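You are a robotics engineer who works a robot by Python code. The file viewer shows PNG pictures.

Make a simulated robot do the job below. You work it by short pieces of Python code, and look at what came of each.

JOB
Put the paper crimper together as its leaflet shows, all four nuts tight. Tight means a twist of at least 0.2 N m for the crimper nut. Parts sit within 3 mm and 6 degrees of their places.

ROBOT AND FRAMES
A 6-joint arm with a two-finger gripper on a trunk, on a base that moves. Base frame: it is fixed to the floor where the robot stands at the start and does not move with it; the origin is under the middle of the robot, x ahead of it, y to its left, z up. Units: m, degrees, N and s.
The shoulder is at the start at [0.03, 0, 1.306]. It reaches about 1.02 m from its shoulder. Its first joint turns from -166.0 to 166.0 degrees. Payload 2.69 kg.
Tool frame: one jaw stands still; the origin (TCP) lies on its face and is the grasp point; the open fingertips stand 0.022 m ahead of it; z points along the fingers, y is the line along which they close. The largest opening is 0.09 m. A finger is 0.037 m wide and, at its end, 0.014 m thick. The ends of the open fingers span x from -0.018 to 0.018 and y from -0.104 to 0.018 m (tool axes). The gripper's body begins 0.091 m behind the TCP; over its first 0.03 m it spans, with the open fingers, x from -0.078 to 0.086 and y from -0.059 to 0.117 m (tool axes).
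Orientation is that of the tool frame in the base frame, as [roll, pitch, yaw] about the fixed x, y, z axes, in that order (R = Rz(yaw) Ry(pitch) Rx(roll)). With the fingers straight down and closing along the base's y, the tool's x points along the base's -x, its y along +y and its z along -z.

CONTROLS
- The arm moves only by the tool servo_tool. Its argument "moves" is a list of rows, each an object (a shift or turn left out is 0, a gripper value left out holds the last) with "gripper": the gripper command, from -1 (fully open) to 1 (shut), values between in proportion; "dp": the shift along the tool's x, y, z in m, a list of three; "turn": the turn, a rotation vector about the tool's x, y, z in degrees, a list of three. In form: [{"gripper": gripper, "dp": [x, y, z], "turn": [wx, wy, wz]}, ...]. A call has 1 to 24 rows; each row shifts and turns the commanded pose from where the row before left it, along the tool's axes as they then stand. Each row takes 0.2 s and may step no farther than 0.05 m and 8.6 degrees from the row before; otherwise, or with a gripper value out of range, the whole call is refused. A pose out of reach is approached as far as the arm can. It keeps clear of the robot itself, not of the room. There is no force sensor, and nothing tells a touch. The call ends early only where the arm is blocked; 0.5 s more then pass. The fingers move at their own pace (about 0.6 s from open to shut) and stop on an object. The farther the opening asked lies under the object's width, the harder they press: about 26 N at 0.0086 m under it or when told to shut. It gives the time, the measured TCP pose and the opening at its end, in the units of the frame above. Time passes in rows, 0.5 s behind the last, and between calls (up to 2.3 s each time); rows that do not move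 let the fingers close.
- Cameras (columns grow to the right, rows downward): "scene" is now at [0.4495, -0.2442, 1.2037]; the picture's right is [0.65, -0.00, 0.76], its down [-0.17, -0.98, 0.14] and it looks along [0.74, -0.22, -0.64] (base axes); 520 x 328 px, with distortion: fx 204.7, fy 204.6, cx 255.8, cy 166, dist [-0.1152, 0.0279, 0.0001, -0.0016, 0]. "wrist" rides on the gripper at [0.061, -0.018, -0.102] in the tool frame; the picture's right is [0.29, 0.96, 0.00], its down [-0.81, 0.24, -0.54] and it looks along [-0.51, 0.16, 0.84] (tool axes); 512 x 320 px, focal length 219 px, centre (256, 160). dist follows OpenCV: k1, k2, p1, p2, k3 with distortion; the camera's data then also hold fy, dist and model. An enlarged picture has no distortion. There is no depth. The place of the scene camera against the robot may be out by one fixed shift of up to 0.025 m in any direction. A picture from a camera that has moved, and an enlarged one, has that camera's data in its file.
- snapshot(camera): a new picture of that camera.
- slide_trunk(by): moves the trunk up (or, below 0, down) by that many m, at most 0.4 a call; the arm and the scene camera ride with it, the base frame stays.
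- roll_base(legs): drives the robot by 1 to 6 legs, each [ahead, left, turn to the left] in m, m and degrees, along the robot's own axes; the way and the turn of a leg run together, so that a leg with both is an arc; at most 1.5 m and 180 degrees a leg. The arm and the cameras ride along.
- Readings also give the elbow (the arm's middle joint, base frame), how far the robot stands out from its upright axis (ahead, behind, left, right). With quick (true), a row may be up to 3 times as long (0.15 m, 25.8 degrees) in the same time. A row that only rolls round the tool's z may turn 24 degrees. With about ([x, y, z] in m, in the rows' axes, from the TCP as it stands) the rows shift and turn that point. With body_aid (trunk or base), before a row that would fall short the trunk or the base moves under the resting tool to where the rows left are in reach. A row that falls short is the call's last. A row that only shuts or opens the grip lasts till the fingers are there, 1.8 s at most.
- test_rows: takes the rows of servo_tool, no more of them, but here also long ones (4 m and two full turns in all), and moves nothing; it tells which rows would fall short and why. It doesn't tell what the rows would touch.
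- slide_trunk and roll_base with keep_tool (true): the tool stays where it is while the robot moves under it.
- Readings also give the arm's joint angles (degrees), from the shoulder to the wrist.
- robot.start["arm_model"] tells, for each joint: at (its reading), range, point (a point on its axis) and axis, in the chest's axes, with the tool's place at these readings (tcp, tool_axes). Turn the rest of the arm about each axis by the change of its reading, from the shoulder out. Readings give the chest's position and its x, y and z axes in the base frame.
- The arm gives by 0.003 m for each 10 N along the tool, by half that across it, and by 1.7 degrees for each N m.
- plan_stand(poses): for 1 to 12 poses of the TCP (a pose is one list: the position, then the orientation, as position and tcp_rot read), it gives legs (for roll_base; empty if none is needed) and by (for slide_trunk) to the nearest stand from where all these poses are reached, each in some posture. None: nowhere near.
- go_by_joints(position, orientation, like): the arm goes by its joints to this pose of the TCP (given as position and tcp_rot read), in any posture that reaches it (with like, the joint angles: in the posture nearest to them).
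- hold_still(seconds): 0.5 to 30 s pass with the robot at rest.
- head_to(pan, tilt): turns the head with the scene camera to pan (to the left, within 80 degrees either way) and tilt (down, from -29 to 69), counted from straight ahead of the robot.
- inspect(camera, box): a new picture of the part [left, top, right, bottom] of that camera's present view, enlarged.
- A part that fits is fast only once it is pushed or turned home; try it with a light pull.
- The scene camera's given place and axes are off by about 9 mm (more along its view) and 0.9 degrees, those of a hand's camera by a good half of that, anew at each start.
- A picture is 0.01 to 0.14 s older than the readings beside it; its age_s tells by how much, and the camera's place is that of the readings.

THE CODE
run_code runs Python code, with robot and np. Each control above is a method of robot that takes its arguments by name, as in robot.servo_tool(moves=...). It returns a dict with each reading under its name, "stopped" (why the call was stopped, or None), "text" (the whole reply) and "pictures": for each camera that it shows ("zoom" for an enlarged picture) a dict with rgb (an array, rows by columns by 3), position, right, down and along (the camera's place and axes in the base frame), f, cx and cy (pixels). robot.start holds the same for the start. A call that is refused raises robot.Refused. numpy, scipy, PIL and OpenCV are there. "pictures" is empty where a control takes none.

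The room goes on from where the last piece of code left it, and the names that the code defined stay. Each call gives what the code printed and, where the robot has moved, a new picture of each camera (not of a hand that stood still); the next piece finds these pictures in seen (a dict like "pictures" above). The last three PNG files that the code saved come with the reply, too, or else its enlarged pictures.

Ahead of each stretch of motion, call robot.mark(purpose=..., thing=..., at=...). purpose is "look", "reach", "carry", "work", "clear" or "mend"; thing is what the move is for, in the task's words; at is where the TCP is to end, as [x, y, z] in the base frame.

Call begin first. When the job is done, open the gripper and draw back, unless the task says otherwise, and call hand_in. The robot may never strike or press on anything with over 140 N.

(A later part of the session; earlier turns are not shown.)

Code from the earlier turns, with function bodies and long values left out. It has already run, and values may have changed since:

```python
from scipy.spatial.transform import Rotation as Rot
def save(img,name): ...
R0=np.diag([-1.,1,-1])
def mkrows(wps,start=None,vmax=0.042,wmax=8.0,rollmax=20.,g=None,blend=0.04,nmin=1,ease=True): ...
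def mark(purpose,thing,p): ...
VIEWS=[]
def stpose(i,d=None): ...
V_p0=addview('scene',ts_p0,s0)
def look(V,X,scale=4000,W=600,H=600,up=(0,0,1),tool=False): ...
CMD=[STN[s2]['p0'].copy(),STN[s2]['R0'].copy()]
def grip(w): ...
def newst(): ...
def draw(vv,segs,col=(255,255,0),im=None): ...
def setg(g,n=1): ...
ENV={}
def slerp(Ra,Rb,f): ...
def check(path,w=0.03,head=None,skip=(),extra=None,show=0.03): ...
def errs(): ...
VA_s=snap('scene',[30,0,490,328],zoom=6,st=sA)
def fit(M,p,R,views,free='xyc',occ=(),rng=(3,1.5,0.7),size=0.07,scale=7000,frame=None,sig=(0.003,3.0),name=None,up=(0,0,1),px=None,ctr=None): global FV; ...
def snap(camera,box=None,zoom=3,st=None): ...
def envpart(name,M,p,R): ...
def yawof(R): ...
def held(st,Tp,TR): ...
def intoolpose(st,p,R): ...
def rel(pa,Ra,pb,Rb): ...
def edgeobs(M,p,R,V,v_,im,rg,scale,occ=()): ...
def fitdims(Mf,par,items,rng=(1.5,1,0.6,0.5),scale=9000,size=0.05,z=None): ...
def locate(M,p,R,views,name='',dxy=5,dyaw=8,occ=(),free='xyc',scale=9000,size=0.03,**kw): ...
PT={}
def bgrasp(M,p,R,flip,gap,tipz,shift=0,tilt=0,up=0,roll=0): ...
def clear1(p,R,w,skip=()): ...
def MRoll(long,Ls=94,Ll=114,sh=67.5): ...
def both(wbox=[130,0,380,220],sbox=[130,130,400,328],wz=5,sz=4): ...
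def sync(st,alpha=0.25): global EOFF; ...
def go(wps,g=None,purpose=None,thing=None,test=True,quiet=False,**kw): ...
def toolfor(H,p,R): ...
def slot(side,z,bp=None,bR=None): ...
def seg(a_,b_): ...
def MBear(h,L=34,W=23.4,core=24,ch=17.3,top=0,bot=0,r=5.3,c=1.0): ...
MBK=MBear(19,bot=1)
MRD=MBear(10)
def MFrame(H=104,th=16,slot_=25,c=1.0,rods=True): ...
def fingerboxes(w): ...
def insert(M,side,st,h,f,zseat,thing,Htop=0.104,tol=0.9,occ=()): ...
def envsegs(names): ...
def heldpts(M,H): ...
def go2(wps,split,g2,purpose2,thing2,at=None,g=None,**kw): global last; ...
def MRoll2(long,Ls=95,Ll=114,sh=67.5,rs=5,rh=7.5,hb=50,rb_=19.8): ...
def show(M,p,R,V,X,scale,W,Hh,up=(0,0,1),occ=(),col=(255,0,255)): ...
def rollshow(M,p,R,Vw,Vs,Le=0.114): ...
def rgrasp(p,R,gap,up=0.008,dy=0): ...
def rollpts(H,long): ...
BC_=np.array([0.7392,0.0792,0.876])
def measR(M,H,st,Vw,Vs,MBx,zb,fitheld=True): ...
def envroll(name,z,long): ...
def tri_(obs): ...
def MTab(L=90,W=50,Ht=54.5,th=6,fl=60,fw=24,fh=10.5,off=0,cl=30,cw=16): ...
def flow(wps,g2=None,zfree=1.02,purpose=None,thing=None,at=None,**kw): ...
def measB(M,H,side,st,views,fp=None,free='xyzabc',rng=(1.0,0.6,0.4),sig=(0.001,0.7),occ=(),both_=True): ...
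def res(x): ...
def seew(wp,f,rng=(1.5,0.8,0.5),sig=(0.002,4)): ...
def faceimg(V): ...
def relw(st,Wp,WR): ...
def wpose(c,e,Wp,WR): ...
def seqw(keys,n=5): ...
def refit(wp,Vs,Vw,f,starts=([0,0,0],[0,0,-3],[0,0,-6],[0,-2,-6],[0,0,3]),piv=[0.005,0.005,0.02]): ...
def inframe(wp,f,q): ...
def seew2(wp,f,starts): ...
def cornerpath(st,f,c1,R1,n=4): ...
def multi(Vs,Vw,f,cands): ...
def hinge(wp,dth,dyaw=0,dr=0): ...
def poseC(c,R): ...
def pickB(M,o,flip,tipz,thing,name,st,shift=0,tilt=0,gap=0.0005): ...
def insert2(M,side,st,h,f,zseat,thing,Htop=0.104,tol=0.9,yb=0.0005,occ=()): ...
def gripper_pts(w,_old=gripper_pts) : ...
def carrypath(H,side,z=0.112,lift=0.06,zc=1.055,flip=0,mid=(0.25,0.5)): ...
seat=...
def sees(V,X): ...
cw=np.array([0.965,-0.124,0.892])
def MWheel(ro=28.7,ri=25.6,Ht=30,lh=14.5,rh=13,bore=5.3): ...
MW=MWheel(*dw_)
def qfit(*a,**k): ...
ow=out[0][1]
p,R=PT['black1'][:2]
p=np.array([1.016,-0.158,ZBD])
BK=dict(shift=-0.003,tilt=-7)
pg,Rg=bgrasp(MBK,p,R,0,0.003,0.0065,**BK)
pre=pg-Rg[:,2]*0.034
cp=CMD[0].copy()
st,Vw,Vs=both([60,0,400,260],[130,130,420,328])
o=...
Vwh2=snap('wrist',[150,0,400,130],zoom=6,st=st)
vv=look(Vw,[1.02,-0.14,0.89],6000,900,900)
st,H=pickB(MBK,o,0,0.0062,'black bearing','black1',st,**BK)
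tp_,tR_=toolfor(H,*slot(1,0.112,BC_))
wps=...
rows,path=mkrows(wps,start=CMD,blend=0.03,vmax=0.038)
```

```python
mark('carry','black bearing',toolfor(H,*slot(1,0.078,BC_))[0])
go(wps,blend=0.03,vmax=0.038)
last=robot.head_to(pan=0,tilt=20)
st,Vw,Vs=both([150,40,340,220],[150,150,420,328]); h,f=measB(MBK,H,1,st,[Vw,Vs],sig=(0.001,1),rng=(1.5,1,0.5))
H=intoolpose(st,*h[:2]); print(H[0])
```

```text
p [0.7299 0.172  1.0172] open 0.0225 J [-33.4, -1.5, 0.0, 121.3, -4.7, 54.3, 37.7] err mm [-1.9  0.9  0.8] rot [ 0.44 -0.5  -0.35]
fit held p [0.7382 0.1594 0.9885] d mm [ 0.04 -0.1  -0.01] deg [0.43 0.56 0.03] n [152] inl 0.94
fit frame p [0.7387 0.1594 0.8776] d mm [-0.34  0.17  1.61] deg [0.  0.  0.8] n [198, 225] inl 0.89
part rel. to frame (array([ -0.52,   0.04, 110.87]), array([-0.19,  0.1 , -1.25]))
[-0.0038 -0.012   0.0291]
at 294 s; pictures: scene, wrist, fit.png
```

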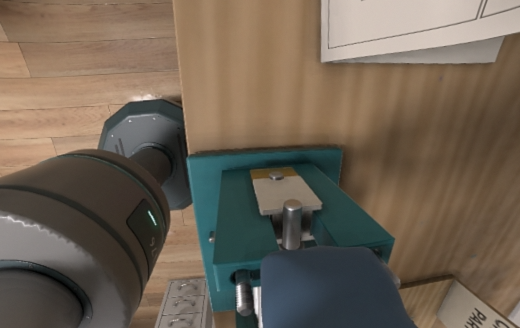

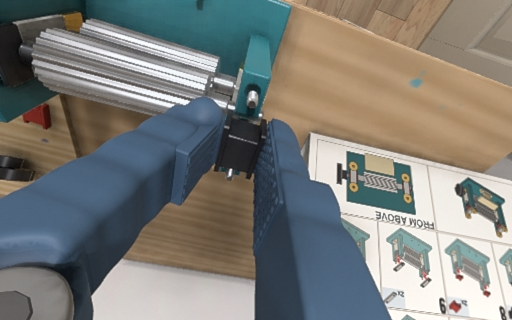

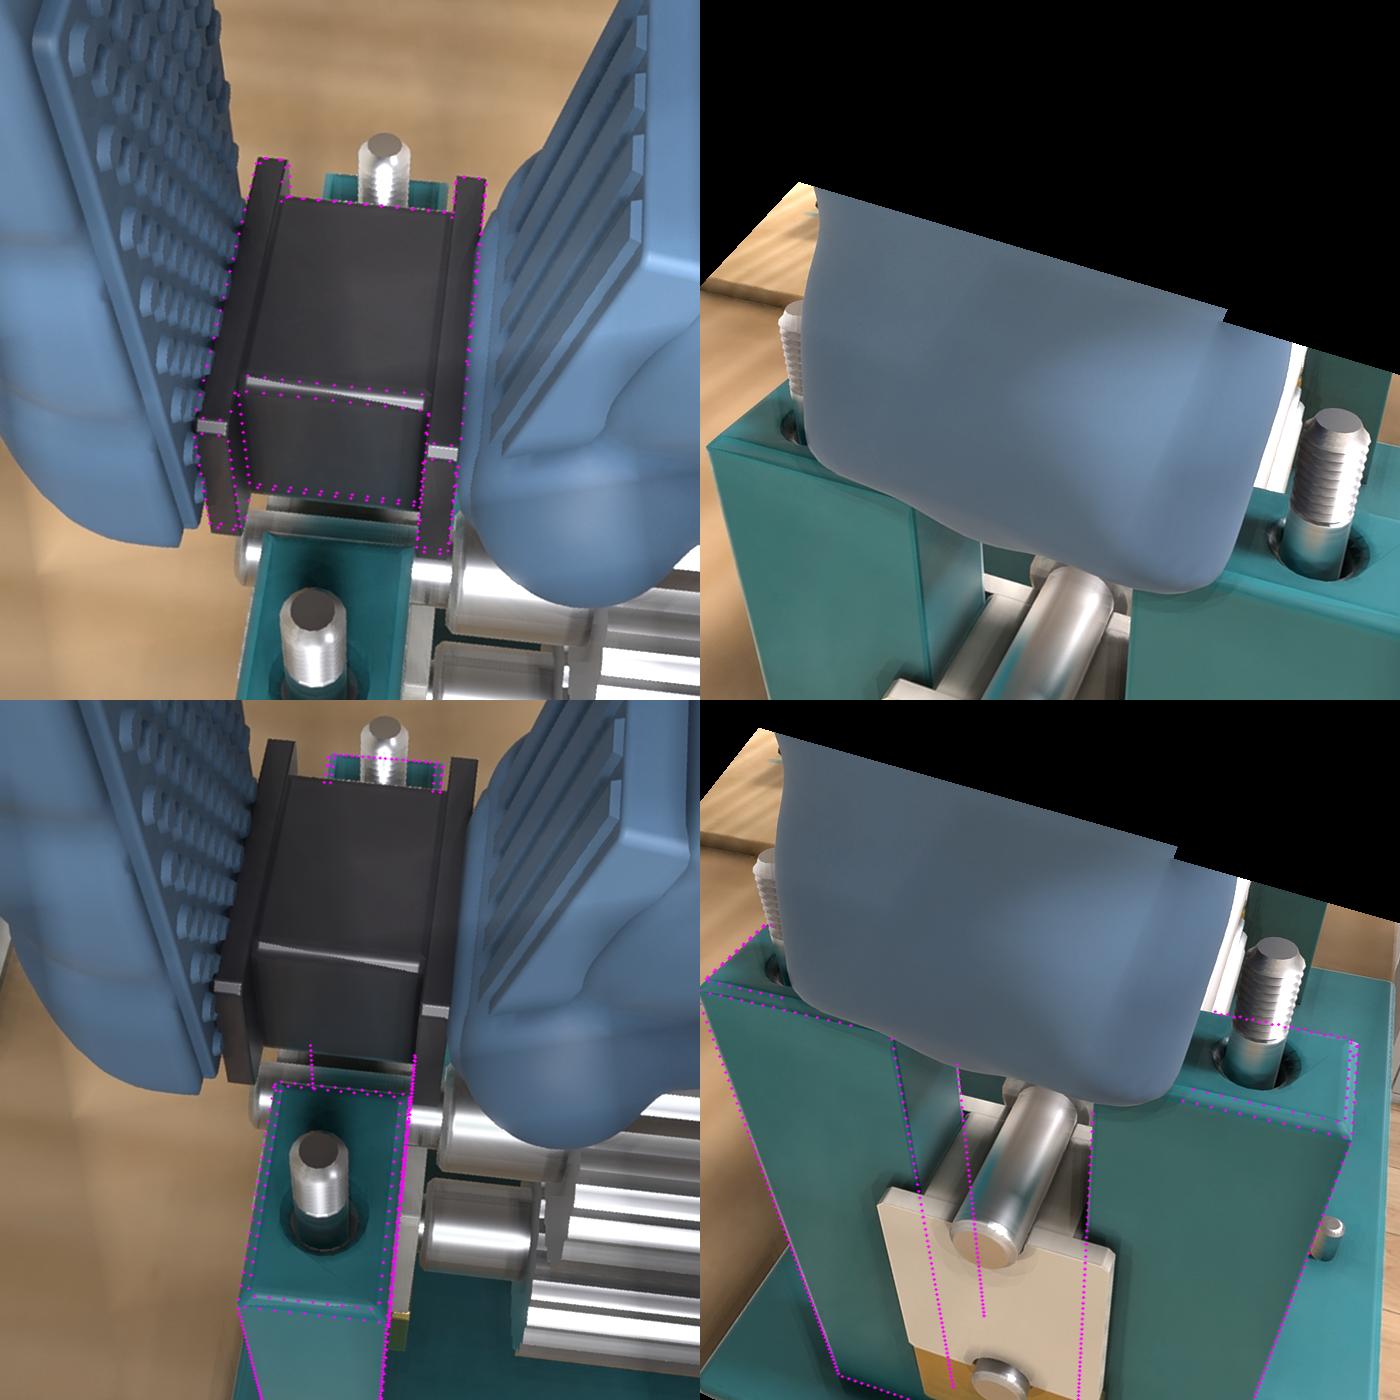

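```python
st,h,f,ok=insert2(MBK,1,st,h,f,0.0778,'black bearing',yb=0.0005); print(ok,last['opening'])
if ok:
    cp=CMD[0].copy(); mark('clear','black bearing',cp+[0,0.002,0.035])
    go([(cp+[0,0.0012,0.0],CMD[1])],g=grip(0.0262),nmin=3)
    go([(cp+[0,0.0018,0.004],CMD[1]),(cp+[0,0.002,0.035],CMD[1])],blend=0.002,vmax=0.015)
    st,Vw,Vs,f_,h_=seat(MBK,1,0.0755)
```

```text
p [0.731  0.1719 1.0014] open 0.0225 J [-33.3, -0.4, 0.0, 122.7, -4.7, 51.8, 36.6] err mm [-0.   0.8  1.3] rot [-0.19  0.25 -0.05]
settled err mm [ 0.4  0.1 -0. ] rot [-0.3   0.25 -0.2 ]
p [0.7309 0.1715 0.9842] open 0.0225 J [-33.2, 0.8, 0.0, 124.4, -4.9, 49.0, 36.8] err mm [-0.2 -0.   0.8] rot [-0.19  0.25 -0.05]
settled err mm [ 0.2 -0.4 -0.1] rot [-0.33  0.25 -0.09]
True 0.0225
p [0.7319 0.1725 0.9837] open 0.0264 J [-33.4, 0.9, 0.0, 124.2, -4.8, 49.2, 36.5] err mm [ 0.8 -0.2  0.3] rot [-0.29  0.25  0.54]
p [0.7311 0.1743 1.0196] open 0.0264 J [-33.4, -1.4, 0.0, 120.8, -4.5, 54.8, 35.9] err mm [0.1 0.7 1.2] rot [-0.19  0.25  0.55]
fit frame p [0.739  0.1596 0.8784] d mm [-0.07  0.39  2.37] deg [0.   0.   0.63] n [246, 181] inl 0.94
fit part p [0.7393 0.1592 0.9538] d mm [ 0.33 -0.37 -0.03] deg [0. 0. 0.] n [104, 70] inl 0.85
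(array([ 0.33, -0.37, 75.47]), array([0., 0., 0.]))
at 298 s; pictures: scene, wrist, a.png
```

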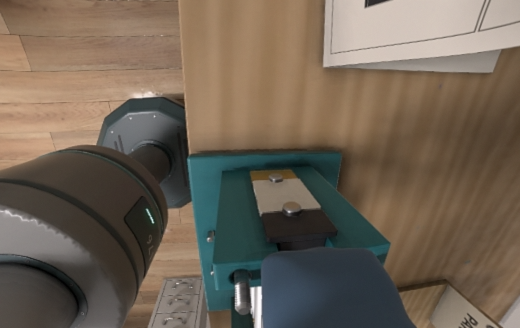

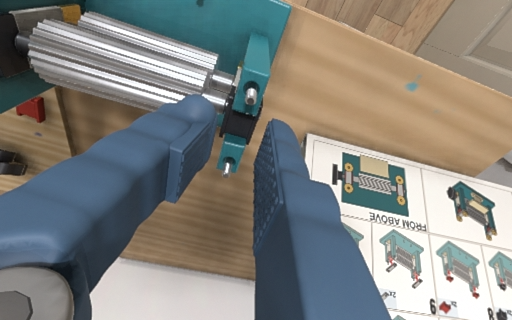

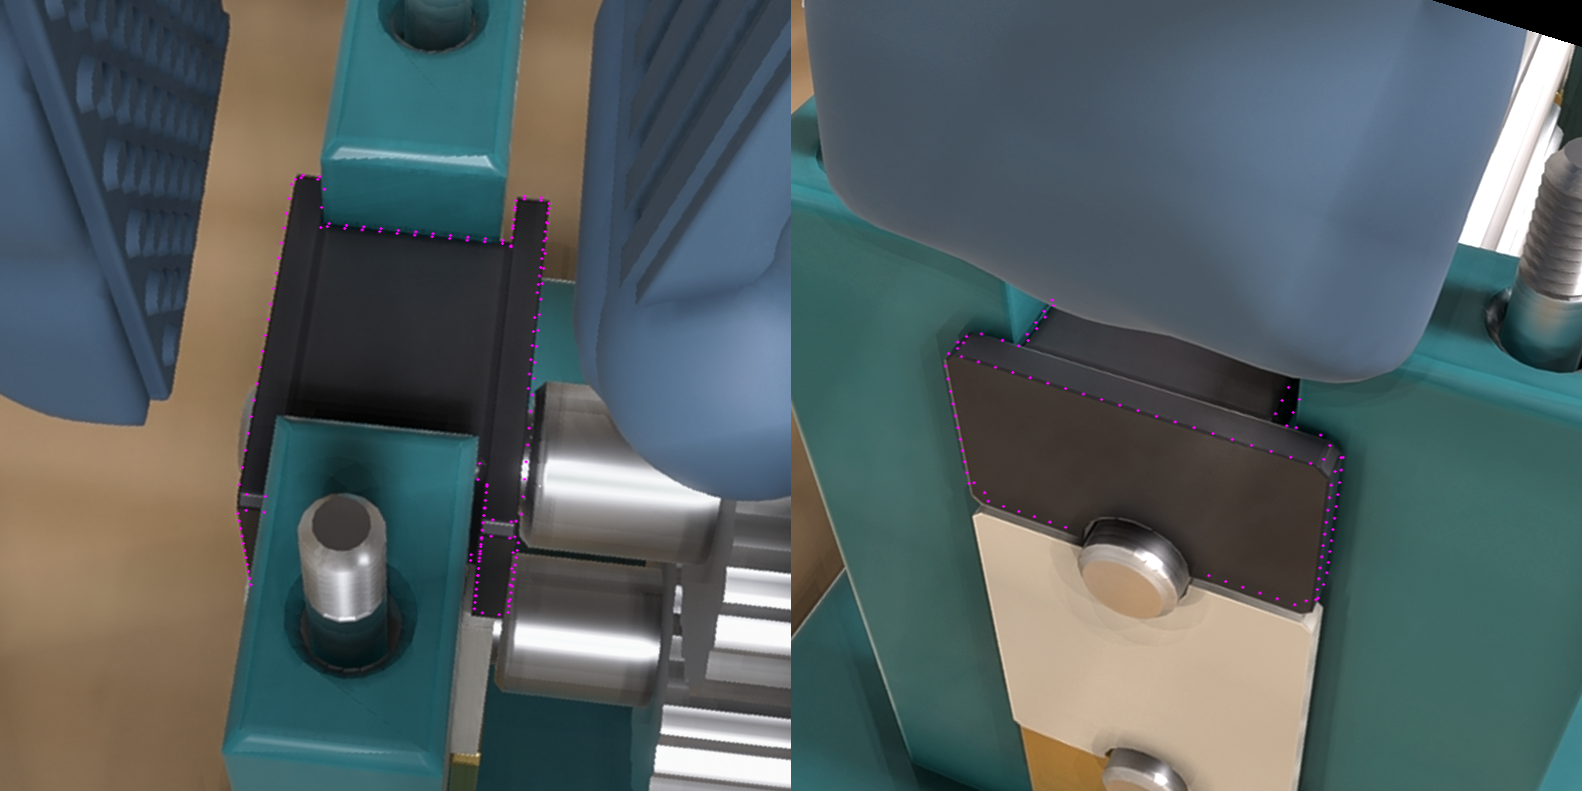

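```python
envpart('kL',MBK,*slot(1,0.0755,BC_))
for nm in ('red1','red2'):
    p,R=PT[nm][:2]
    for flip in (0,1):
      for shift,tilt in (((0,0),(0.005,0),(0.003,3),(0.003,6)) if nm=='red1' and flip==0 else ((0,0),)):
        pg,Rg=bgrasp(MRD,p,R,flip,0.0015,0.0,tilt=tilt,shift=shift); print(nm,flip,shift,tilt)
        check([(pg+[0,0,u],Rg) for u in (0.03,0.015,0)],0.03,skip=[k for k in ENV if k.startswith(nm)]+['board','bench'],show=0.02)
print(MRD['h'])
```

```text
red1 0 0 0
J range [  4.  17. 114.   0.  44.   7.] [  4.  20. 116.   0.  49.   7.]
[(('body', 'fR:2'), 2, 2), (('body', 'fR:1'), 3, 2), (('body', 'rod1'), 9, 2), (('mov', 'nutB:0'), 15, 2)]
red1 0 0.005 0
J range [  4.  18. 113.   0.  45.   7.] [  4.  21. 115.   0.  49.   7.]
[(('body', 'fR:1'), 6, 2), (('body', 'fR:2'), 7, 2), (('body', 'rod1'), 14, 2), (('mov', 'nutB:0'), 19, 2)]
red1 0 0.003 3
J range [  4.  19. 111.   1.  49.   7.] [  4.  22. 113.   1.  53.   7.]
[(('body', 'fR:1'), 12, 2), (('body', 'fR:2'), 12, 2), (('mov', 'nutB:0'), 18, 2), (('body', 'rod1'), 18, 2)]
red1 0 0.003 6
J range [  4.  21. 109.   1.  52.   6.] [  4.  23. 110.   1.  56.   6.]
[(('mov', 'nutB:0'), 19, 2), (('body', 'fR:1'), 19, 2), (('body', 'fR:2'), 20, 2)]
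red1 1 0 0
J range [   7.   17.  114.    0.   44. -176.] [   7.   20.  116.    0.   49. -176.]
[(('body', 'fR:1'), 10, 2), (('body', 'fR:2'), 11, 2), (('fix', 'nutB:0'), 16, 2), (('body', 'rod1'), 20, 2)]
red2 0 0 0
J range [ 47.  35.  86.   0.  56. -59.] [ 47.  36.  87.   0.  60. -59.]
[(('fix', 'strapB:0'), 10, 2)]
red2 1 0 0
J range [ 48.  38.  80.   0.  59. 120.] [ 48.  40.  82.   0.  62. 120.]
[(('mov', 'strapB:0'), 5, 2)]
0.01
at 298 s; pictures: none, as the robot has not moved
```

```python
p,R=PT['red1'][:2]; RD=dict(shift=0.004,tilt=2)
pg,Rg=bgrasp(MRD,p,R,0,0.003,0.0,**RD); pre=pg+[0,0,0.026]
cp=CMD[0].copy()
wps=[(cp+[0.008,0,0.028],CMD[1]),(np.array([0.85,0.0,1.04]),slerp(CMD[1],Rg,0.8)),(pre+[0.003,0,0.06],Rg),(pre,Rg)]
rows,path=mkrows(wps,start=CMD,blend=0.035); check(path,0.03,show=0.025)
flow(wps,grip(0.030),purpose='reach',thing='red pad',at=pg,blend=0.035)
st,Vw,Vs=both([130,20,380,240],[130,130,420,328])
o=locate(MRD,p,R,[Vw,Vs],'red1',dxy=3,dyaw=4,free='xyzc',size=0.03,scale=12000); print(yawof(o[1])); save(o[2],'a.png')
dr_,_=fitdims(lambda h_,W_,L_: MBear(h_,W=W_,L=L_),[10,23.4,34],[(np.r_[o[0][:2],0.8685],o[1],[Vw,Vs,VIEWS[88],VA_s,V_p0])],rng=(1.0,0.7,0.5),scale=10000,size=0.03)
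```

```text
J range [-32.  -2. 106.  -4.  51.   7.] [  4.  19. 119.   1.  65.  35.]
[(('fix', 'red1:1'), 16, 10), (('fix', 'red1:2'), 17, 10), (('mov', 'red1:0'), 18, 10), (('mov', 'red1:2'), 19, 10), (('fix', 'rod2'), 24, 0), (('body', 'rod1'), 24, 10)]
p [ 0.8631 -0.0583  0.9165] open 0.0302 J [3.5, 18.7, 0.0, 112.1, 0.3, 51.4, 7.5] err mm [-0.1  0.3  0.2] rot [0.07 0.39 0.12]
fit red1 (coarse [-1.  0.], yaw -9.7) p [ 0.8548 -0.073   0.8686] d mm [-0.02 -0.1   0.33] deg [ 0.    0.   -0.08] n [133, 46] inl 0.88
-9.800798901413835
dims [ 9.75 23.32 33.91] poses [[854.7, -73.1, -9.7]]
at 302 s; pictures: scene, wrist, a.png
```

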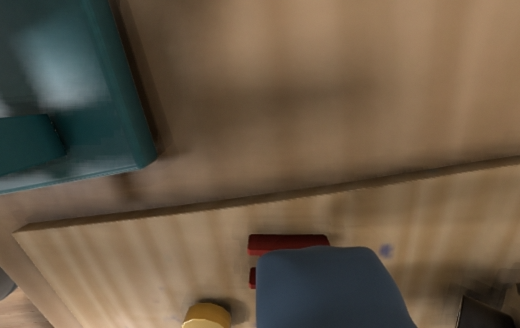

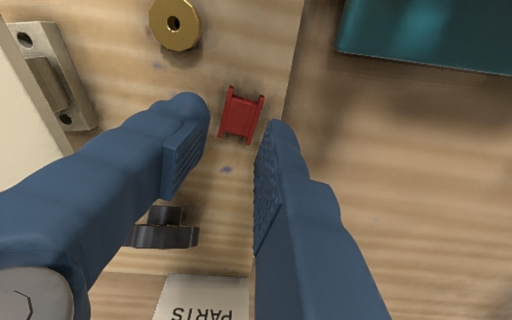

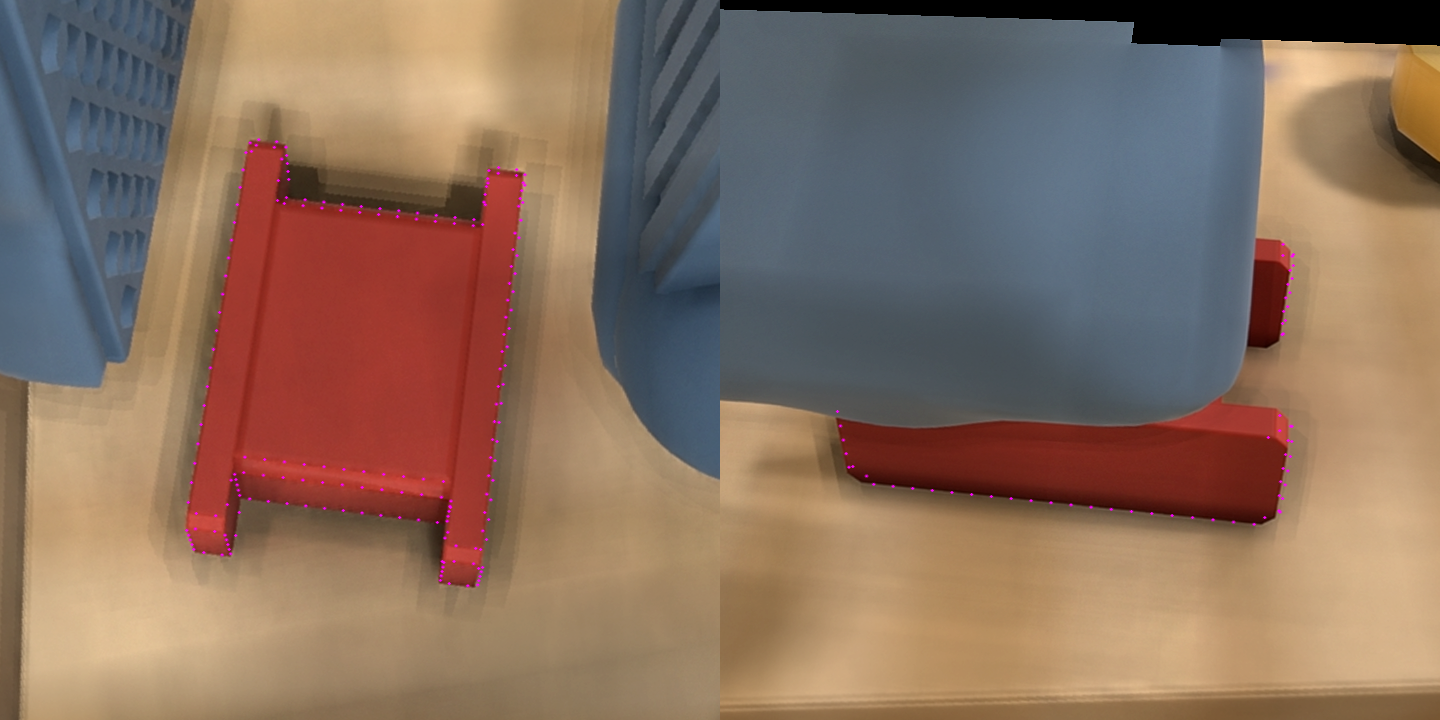

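```python
pg,Rg=bgrasp(MRD,*o[:2],0,0.0005,0.0003,**RD); pm,_=bgrasp(MRD,*o[:2],0,0.002,0.0003,up=0.011,**RD)
sync(st); mark('reach','red pad',pg)
go([(pm,Rg),(pg,Rg)],vmax=0.008,blend=0.003); errs(); setg(grip(0.019)); errs()
def inhand(M,H,rng=(1.5,1.0,0.5),sig=(0.001,1.5),size=0.03,name='a.png'):
    st,Vw,Vs=both([150,40,340,220],[150,150,420,328])
    h=fit(M,*held(st,*H),[Vw,Vs],'xyzabc',scale=12000,size=size,name='held',frame=stpose(st)[1],rng=rng,sig=sig); save(h[2],name); H=intoolpose(st,*h[:2])
    print('in hand',H[0],Rot.from_matrix(H[1].T@R0.T).as_euler('ZYX',degrees=True),last['opening']); return st,H
st=newst(); H=intoolpose(st,*o[:2]); H=(np.array([H[0][0],-0.0121,H[0][2]]),H[1]); st,H=inhand(MRD,H)
mark('carry','red pad',toolfor(H,*slot(-1,0.095,BC_))[0])
go([(CMD[0]+[0,0,0.012],CMD[1])],vmax=0.006); errs()
st,H=inhand(MRD,H,name='b.png')
```

```text
p [ 0.8624 -0.0609  0.8926] open 0.0302 J [3.7, 20.4, 0.0, 114.2, 0.3, 47.2, 7.3] err mm [0.6 0.3 1.7] rot [ 0.1  -0.02  0.2 ]
settled err mm [-0.2 -0.2  1.1] rot [-0.22 -0.05  0.09]
p [ 0.8624 -0.0609  0.8925] open 0.0220 J [3.7, 20.4, 0.0, 114.2, 0.3, 47.2, 7.3] err mm [0.7 0.2 1.6] rot [ 0.1  -0.02  0.2 ]
settled err mm [-0.2 -0.2  1. ] rot [-0.22 -0.02  0.08]
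fit held p [ 0.8546 -0.0726  0.8696] d mm [ 0.3  -0.06 -1.01] deg [ 1.34 -1.27  0.17] n [119, 24] inl 0.91
in hand [ 0.0042 -0.0122  0.0224] [0.2469 3.2164 1.1324] 0.022
p [ 0.8613 -0.0605  0.9021] open 0.0220 J [3.7, 19.4, 0.0, 113.6, 0.3, 48.8, 7.3] err mm [-0.4  0.6 -0.8] rot [0.12 0.08 0.3 ]
settled err mm [ 0.   0.1 -0.6] rot [-0.1  -0.04  0.08]
fit held p [ 0.8548 -0.0721  0.8801] d mm [ 0.06  0.04 -0.07] deg [ 0.05  0.1  -0.09] n [114, 22] inl 0.94
in hand [ 0.0042 -0.0121  0.0224] [0.1539 3.114  1.1766] 0.022
at 305 s; pictures: scene, wrist, a.png, b.png
```

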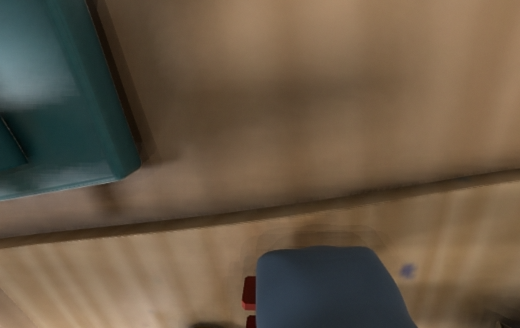

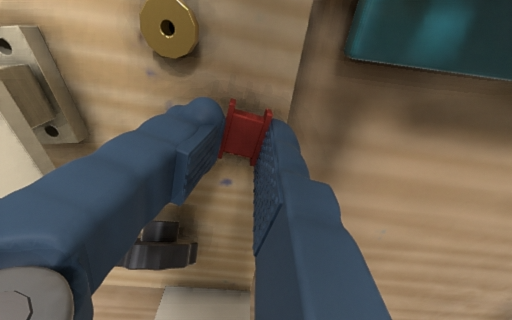

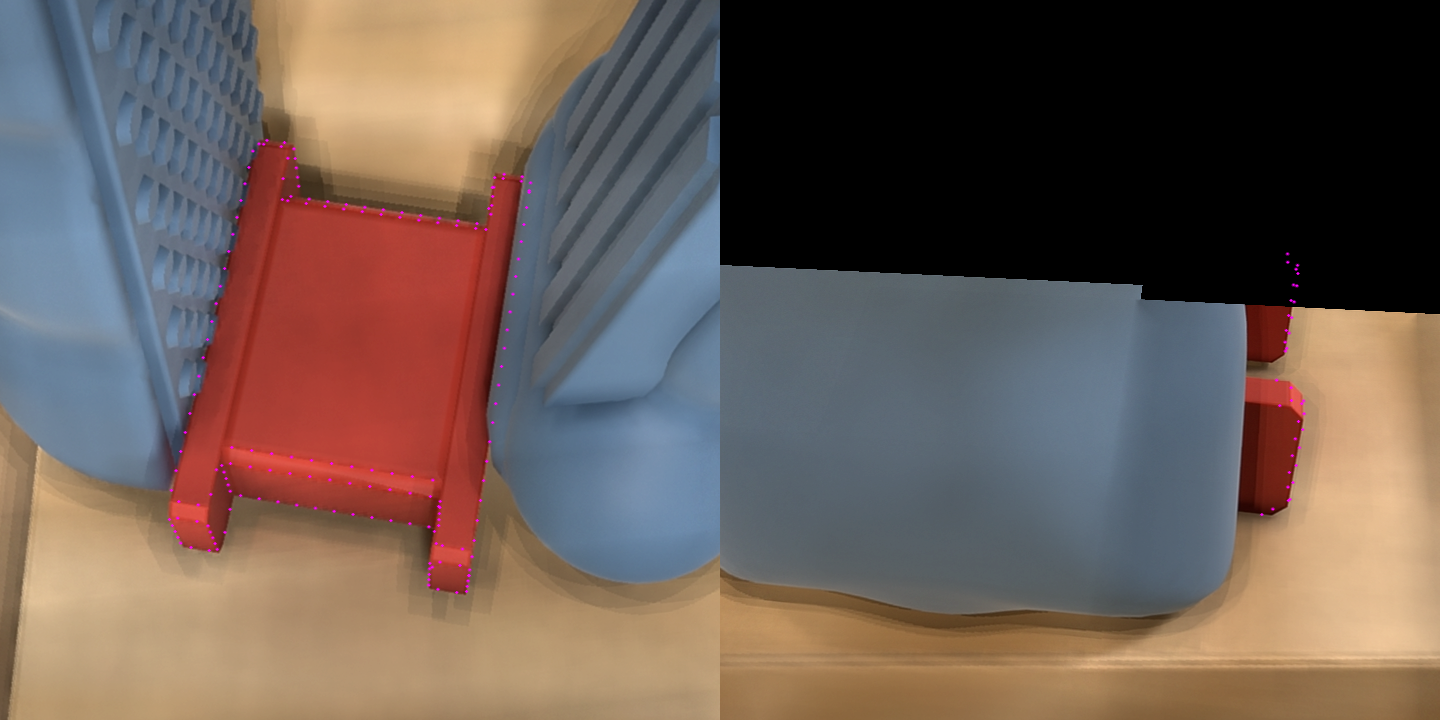

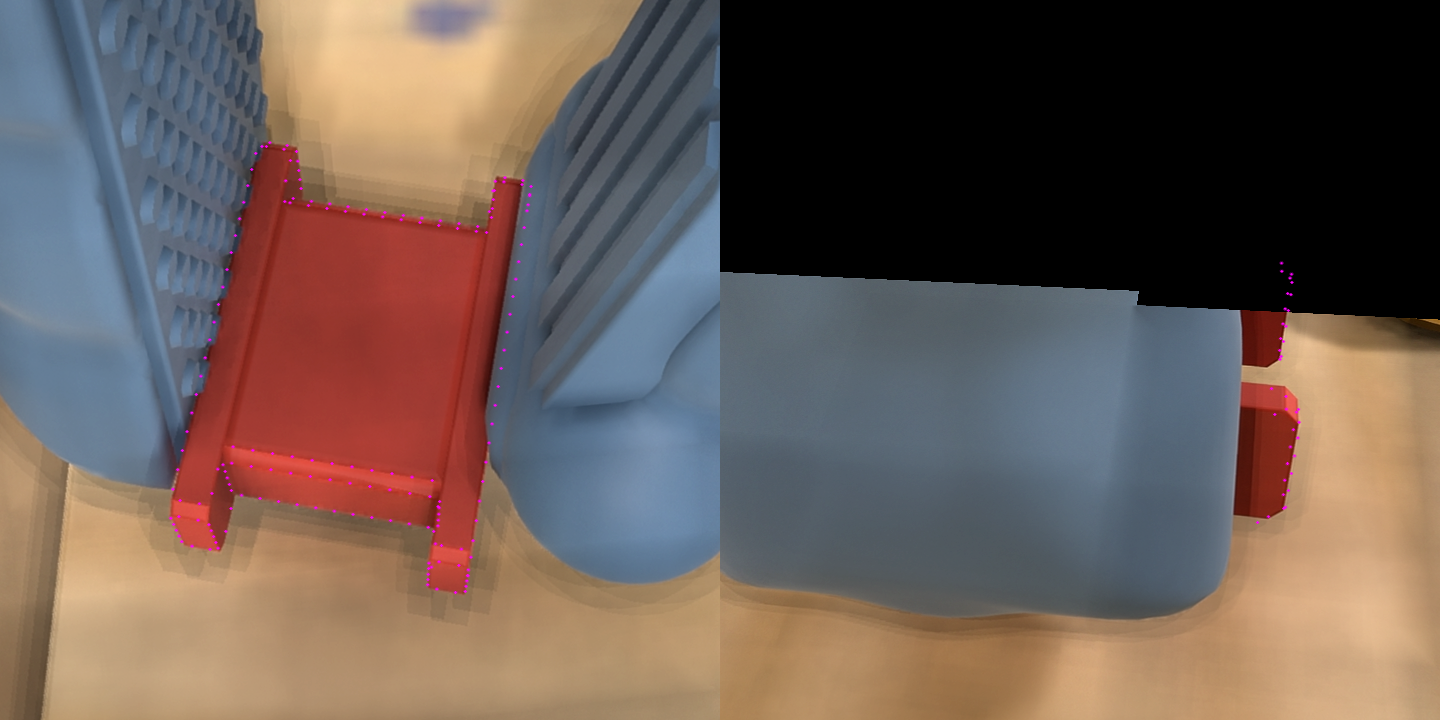

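```python
envpart('red1',None,0,0)
wps=carrypath(H,-1,z=0.111,lift=0.07,zc=1.04,mid=(0.15,0.5)); rows,path=mkrows(wps,start=CMD,blend=0.03,vmax=0.03); check(path,0.022,extra=heldpts(MRD,H),show=0.015)
go(wps,blend=0.03,vmax=0.03)
st,Vw,Vs=both([150,40,340,220],[150,150,420,328]); h,f=measB(MRD,H,-1,st,[Vw,Vs],sig=(0.0007,0.8),rng=(1.2,0.8,0.5))
H=intoolpose(st,*h[:2]); print(H[0],last['opening'])
```

```text
J range [ -6.  -2. 106.   0.  51.   3.] [  4.  19. 123.   2.  68.   7.]
[(('held', 'fR:2'), 7, 10), (('held', 'fR:4'), 7, 10), (('held', 'fR:1'), 8, 10), (('held', 'fR:3'), 8, 10), (('fix', 'fR:2'), 8, 10), (('fix', 'fR:1'), 9, 10), (('fix', 'fR:4'), 10, 10), (('fix', 'fR:3'), 10, 10), (('held', 'rod1'), 10, 10), (('fix', 'rod1'), 10, 9), (('held', 'rod0'), 11, 10), (('mov', 'rod1'), 11, 10), (('mov', 'fR:1'), 12, 10), (('mov', 'fR:2'), 12, 10), (('mov', 'fR:3'), 14, 10), (('mov', 'fR:4'), 14, 10)]
p [0.7434 0.0114 1.0089] open 0.0220 J [-6.7, -2.4, 0.0, 123.3, 1.5, 62.0, 7.4] err mm [-1.4  0.5 -0.5] rot [-0.28 -0.02 -0.06]
fit held p [ 0.7376 -0.0004  0.9868] d mm [ 0.2  -0.09 -0.32] deg [ 0.16  0.15 -0.09] n [103, 17] inl 0.98
fit frame p [ 0.7398 -0.0007  0.877 ] d mm [0.45 0.13 1.03] deg [0.   0.   0.45] n [160, 135] inl 0.86
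part rel. to frame (array([ -2.22,   0.28, 109.81]), array([-0.53,  0.1 , -0.5 ]))
[ 0.0044 -0.0122  0.0221] 0.022
at 307 s; pictures: scene, wrist, fit.png
```

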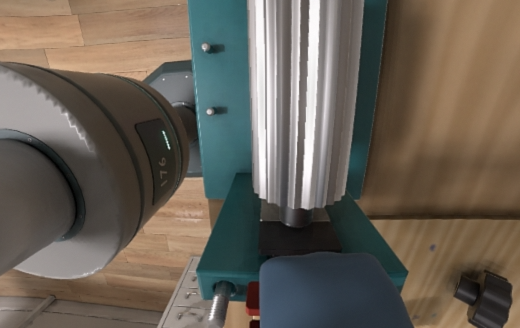

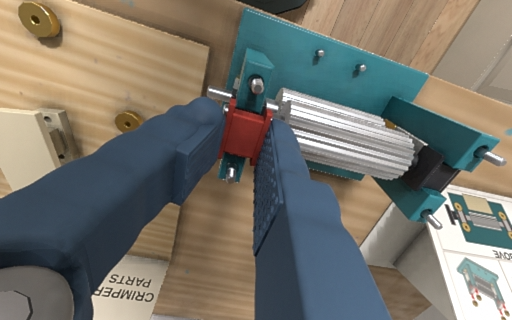

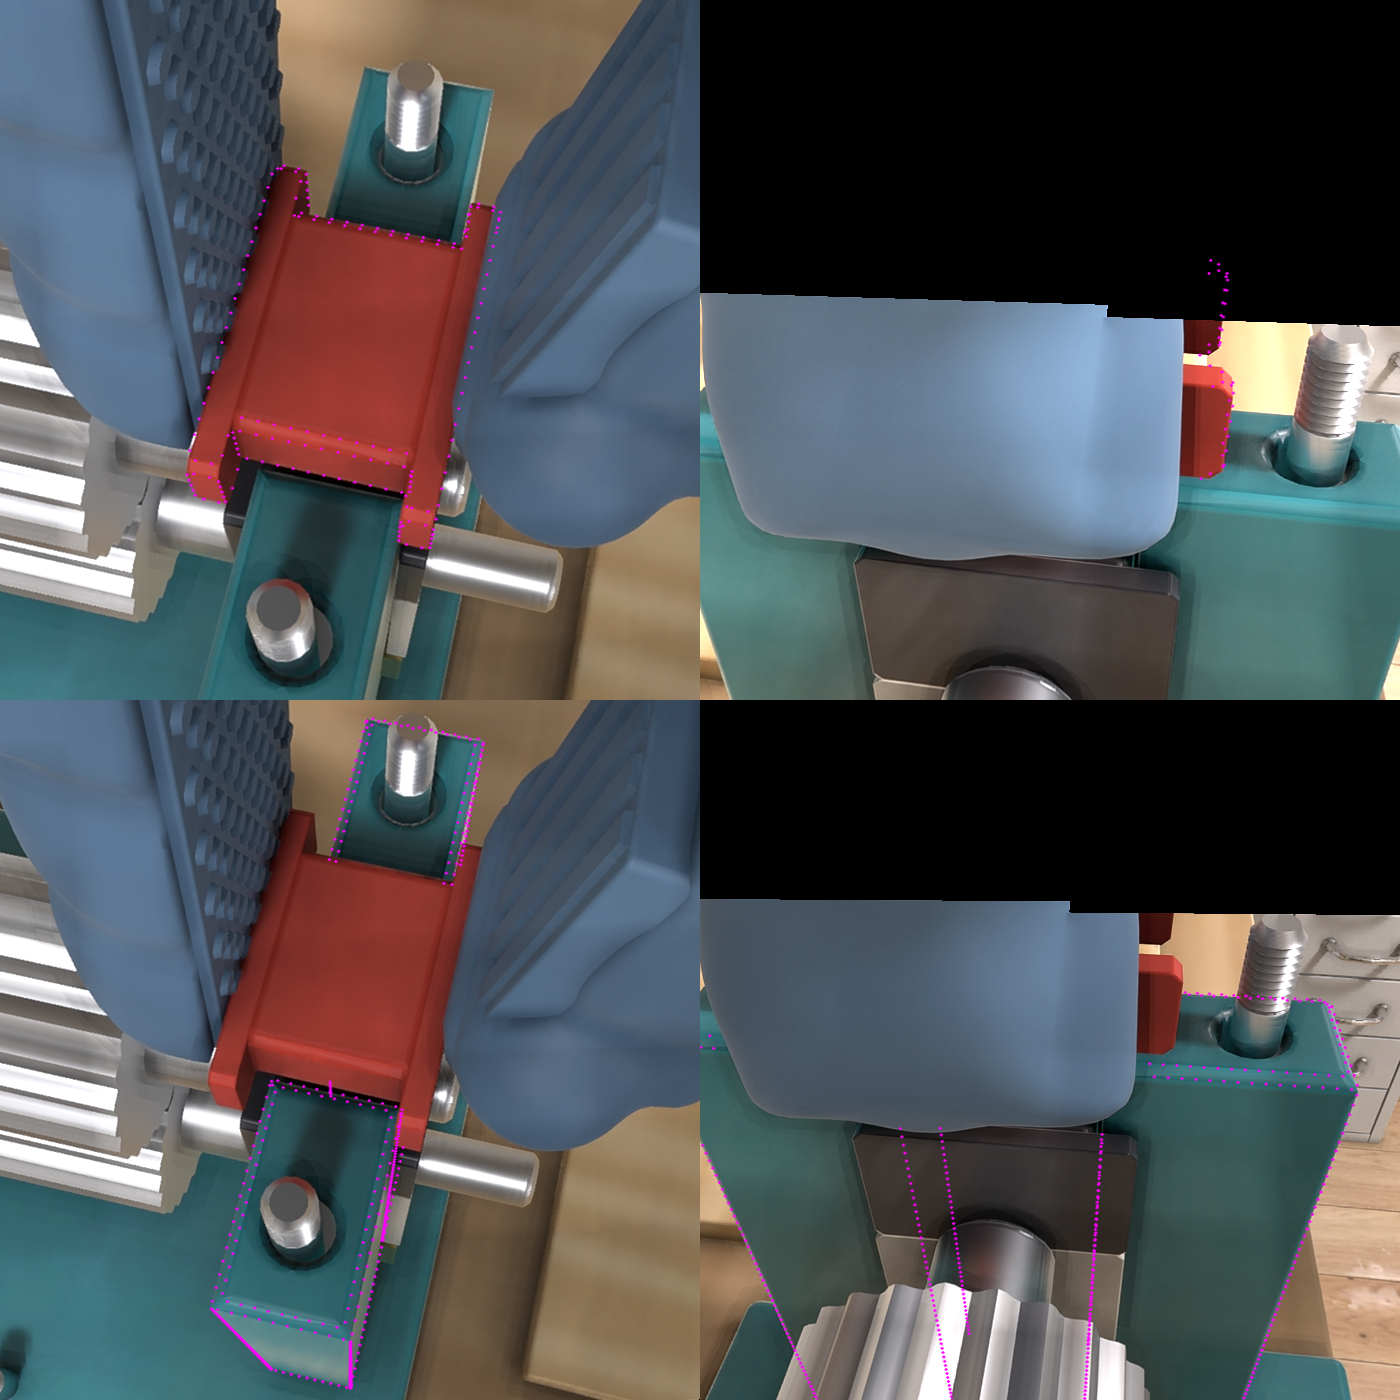

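```python
st,h,f,ok=insert2(MRD,-1,st,h,f,0.0952,'red pad',yb=0.0); print(ok,last['opening'])
if ok:
    st,H2=inhand(MRD,H,name='b.png'); print(rel(*held(st,*H2),*f[:2]))
```

```text
p [0.746  0.0105 1.0049] open 0.0220 J [-6.3, -2.1, 0.0, 123.5, 2.0, 61.1, 6.1] err mm [ 0.8 -0.6 -0.2] rot [ 0.07 -0.37  0.17]
fit held p [ 0.741  -0.0009  0.9832] d mm [-0.09 -0.01  0.21] deg [ 0.03 -0.01 -0.01] n [95, 14] inl 0.99
fit frame p [ 0.74   -0.0013  0.8764] d mm [ 0.15 -0.62 -0.62] deg [0.   0.   0.29] n [176, 133] inl 0.88
part rel. to frame (array([  1.  ,   0.34, 106.83]), array([-0.05, -0.2 , -0.09]))
p [0.7459 0.0097 0.994 ] open 0.0220 J [-5.7, -1.4, 0.0, 124.8, 2.6, 59.0, 5.1] err mm [ 0.5 -0.8  0.6] rot [ 0.64 -0.17  0.15]
settled err mm [ 0.4 -0.7  0.6] rot [ 0.58 -0.3   0.11]
True 0.022
fit held p [ 0.7403 -0.0016  0.972 ] d mm [ 0.13  0.16 -0.21] deg [-0.66 -0.01  0.  ] n [97, 13] inl 0.96
in hand [ 0.0046 -0.012   0.0218] [0.0609 2.9793 0.6783] 0.022
(array([ 0.32, -0.35, 95.58]), array([ 1.26, -0.31, -0.23]))
at 310 s; pictures: scene, wrist, fit.png, b.png
```

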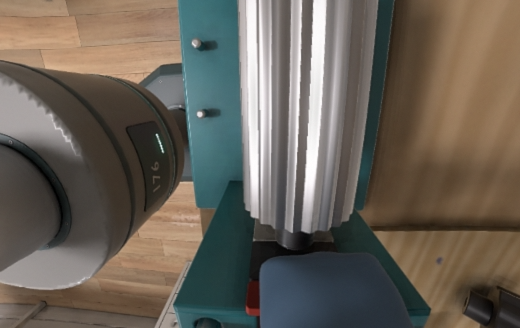

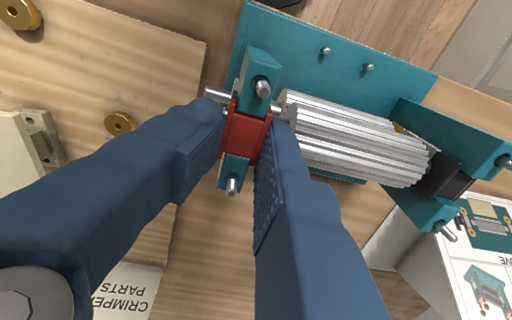

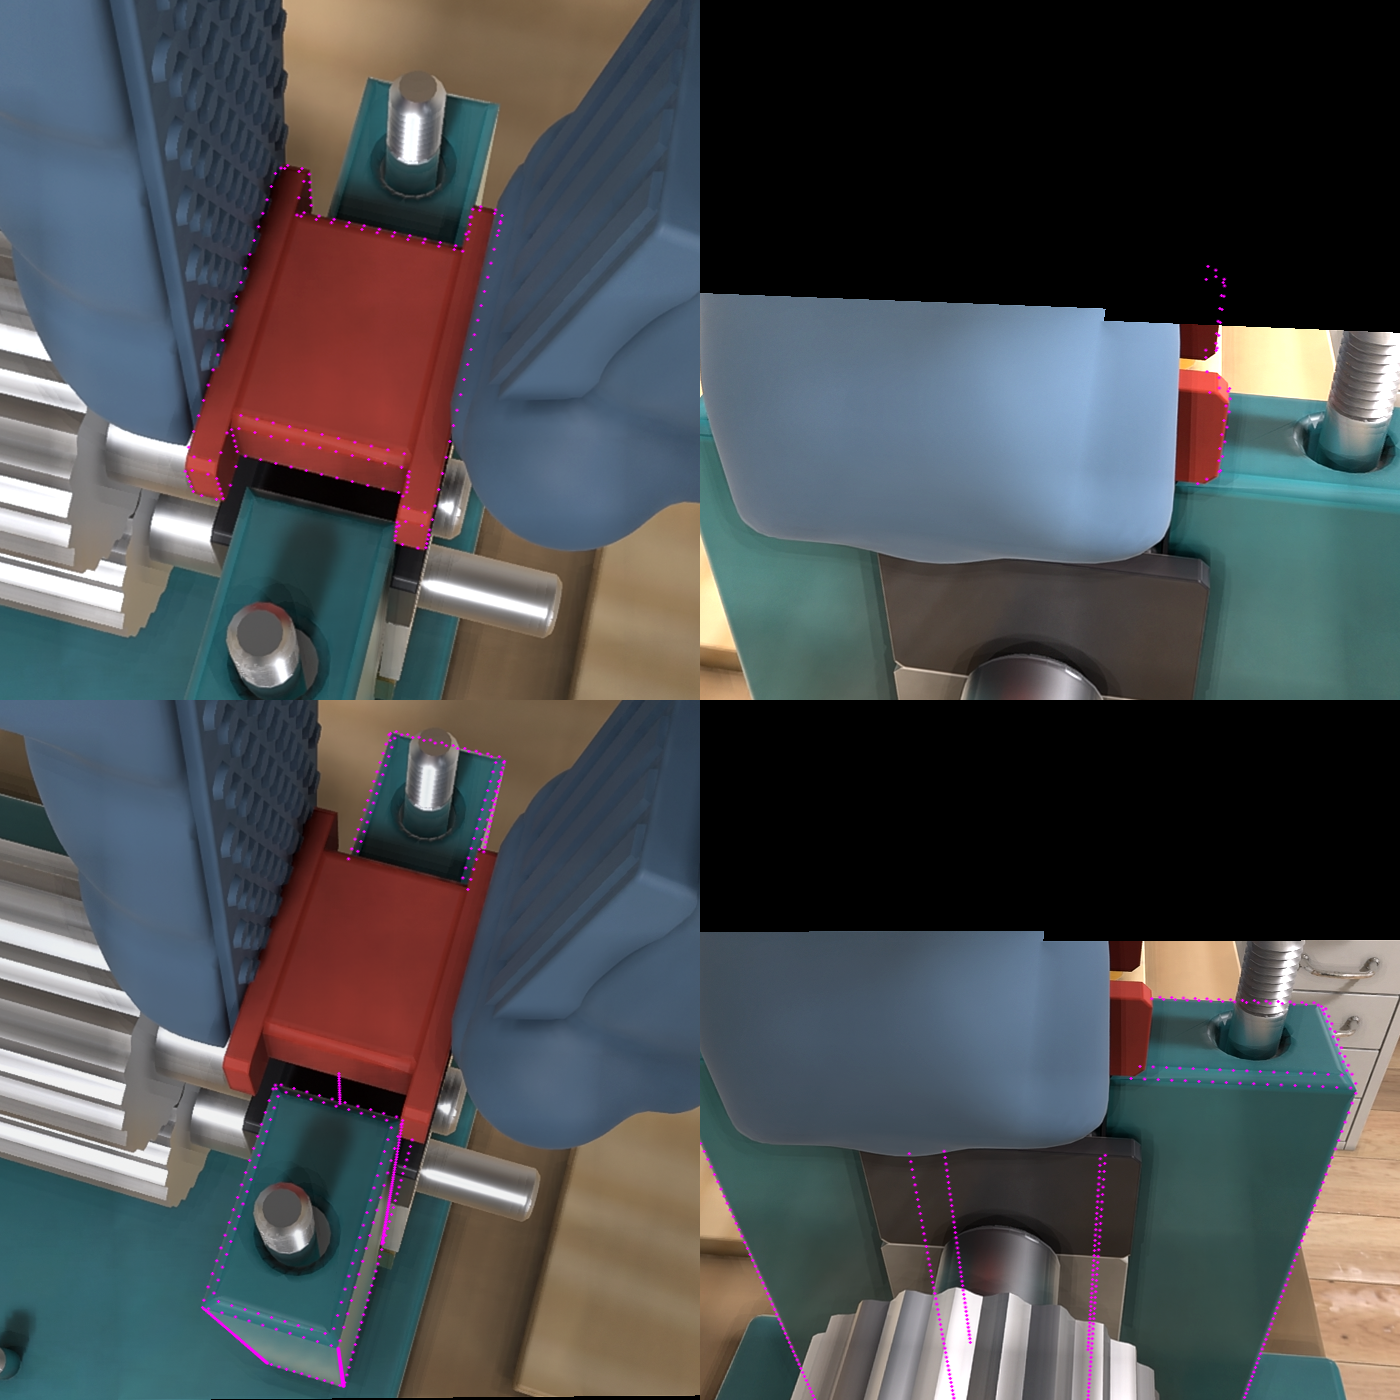

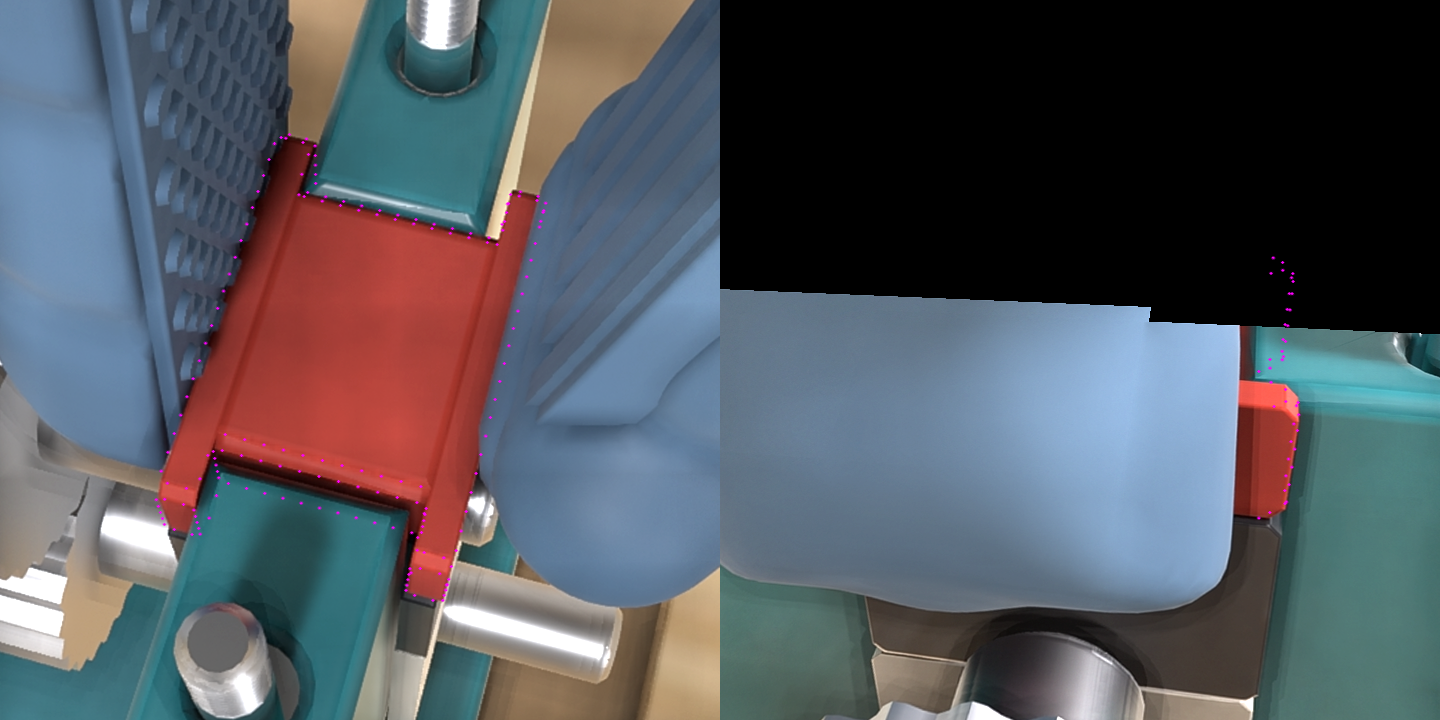

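```python
import inspect
print(list(ENV.keys()))
print({k:(v[0],yawof(v[1])) for k,v in PT.items()})
print(MRD.keys(), MRD['W'], MRD['h'])
st,Vw,Vs=both([0,0,512,320],[0,0,520,328])
```

```text
['bench', 'wall', 'shelf', 'shelf2', 'sign', 'board', 'leaflet', 'leaffoot', 'plate', 'rod0', 'rod1', 'rod2', 'rod3', 'fL:0', 'fL:1', 'fL:2', 'red2:0', 'red2:1', 'red2:2', 'cradlerollA0', 'cradlerollA1', 'cradlerollB0', 'cradlerollB1', 'nutA:0', 'nutB:0', 'nutC:0', 'nutD:0', 'strapA:0', 'strapB:0', 'bL:0', 'bL:1', 'bL:2', 'bL:3', 'bL:4', 'bL:5', 'bR:0', 'bR:1', 'bR:2', 'bR:3', 'bR:4', 'bR:5', 'RA:b0', 'RA:c0', 'RA:b1', 'RA:c1', 'RA:b2', 'RA:c2', 'RA:s', 'RA:x', 'table:0', 'table:1', 'table:2', 'wR:0', 'wR:1', 'wR:2', 'wR:3', 'wR:4', 'wR:5', 'fR:0', 'fR:1', 'fR:2', 'fR:3', 'fR:4', 'wL:0', 'wL:1', 'wL:2', 'wL:3', 'wL:4', 'wL:5', 'RB:b0', 'RB:c0', 'RB:b1', 'RB:c1', 'RB:b2', 'RB:c2', 'RB:s', 'RB:x', 'kR:0', 'kR:1', 'kR:2', 'kR:3', 'kR:4', 'kR:5', 'wheel:0', 'wheel:1', 'wheel:2', 'wheel:3', 'wheel:4', 'wheel:5', 'wheel:6', 'wheel:7', 'wheel:8', 'wheel:9', 'wheel:10', 'wheel:11', 'wheel:12', 'wheel:13', 'wheel:14', 'wheel:15', 'kL:0', 'kL:1', 'kL:2', 'kL:3', 'kL:4', 'kL:5']
{'brass1': (array([ 1.0195, -0.1112,  0.8683]), np.float64(-40.83603632179941)), 'brass2': (array([ 0.9892, -0.4709,  0.8688]), np.float64(-60.32352976419865)), 'white1': (array([ 0.8616, -0.1221,  0.8683]), np.float64(-10.687160938323853)), 'white2': (array([ 0.8049, -0.3175,  0.8683]), np.float64(6.483404009807409)), 'black1': (array([ 1.0154, -0.1576,  0.8683]), np.float64(-25.448670433208665)), 'black2': (array([ 0.754 , -0.0785,  0.8683]), np.float64(-69.94618418670338)), 'red1': (array([ 0.8559, -0.0729,  0.8683]), np.float64(-9.718878271720044)), 'red2': (array([ 0.8206, -0.4862,  0.8683]), np.float64(13.045375343948562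)), 'table': (array([ 0.8455, -0.1861,  0.8683]), np.float64(10.17421999008218)), 'wheel': (array([ 0.939 , -0.1271,  0.8764]), np.float64(18.812650206710657))}
dict_keys(['edges', 'boxes', 'ctr', 'h', 'W']) 0.023399999999999997 0.01
at 310 s; pictures: 3312_zoom.png, 3313_zoom.png, 3314_zoom.png
```

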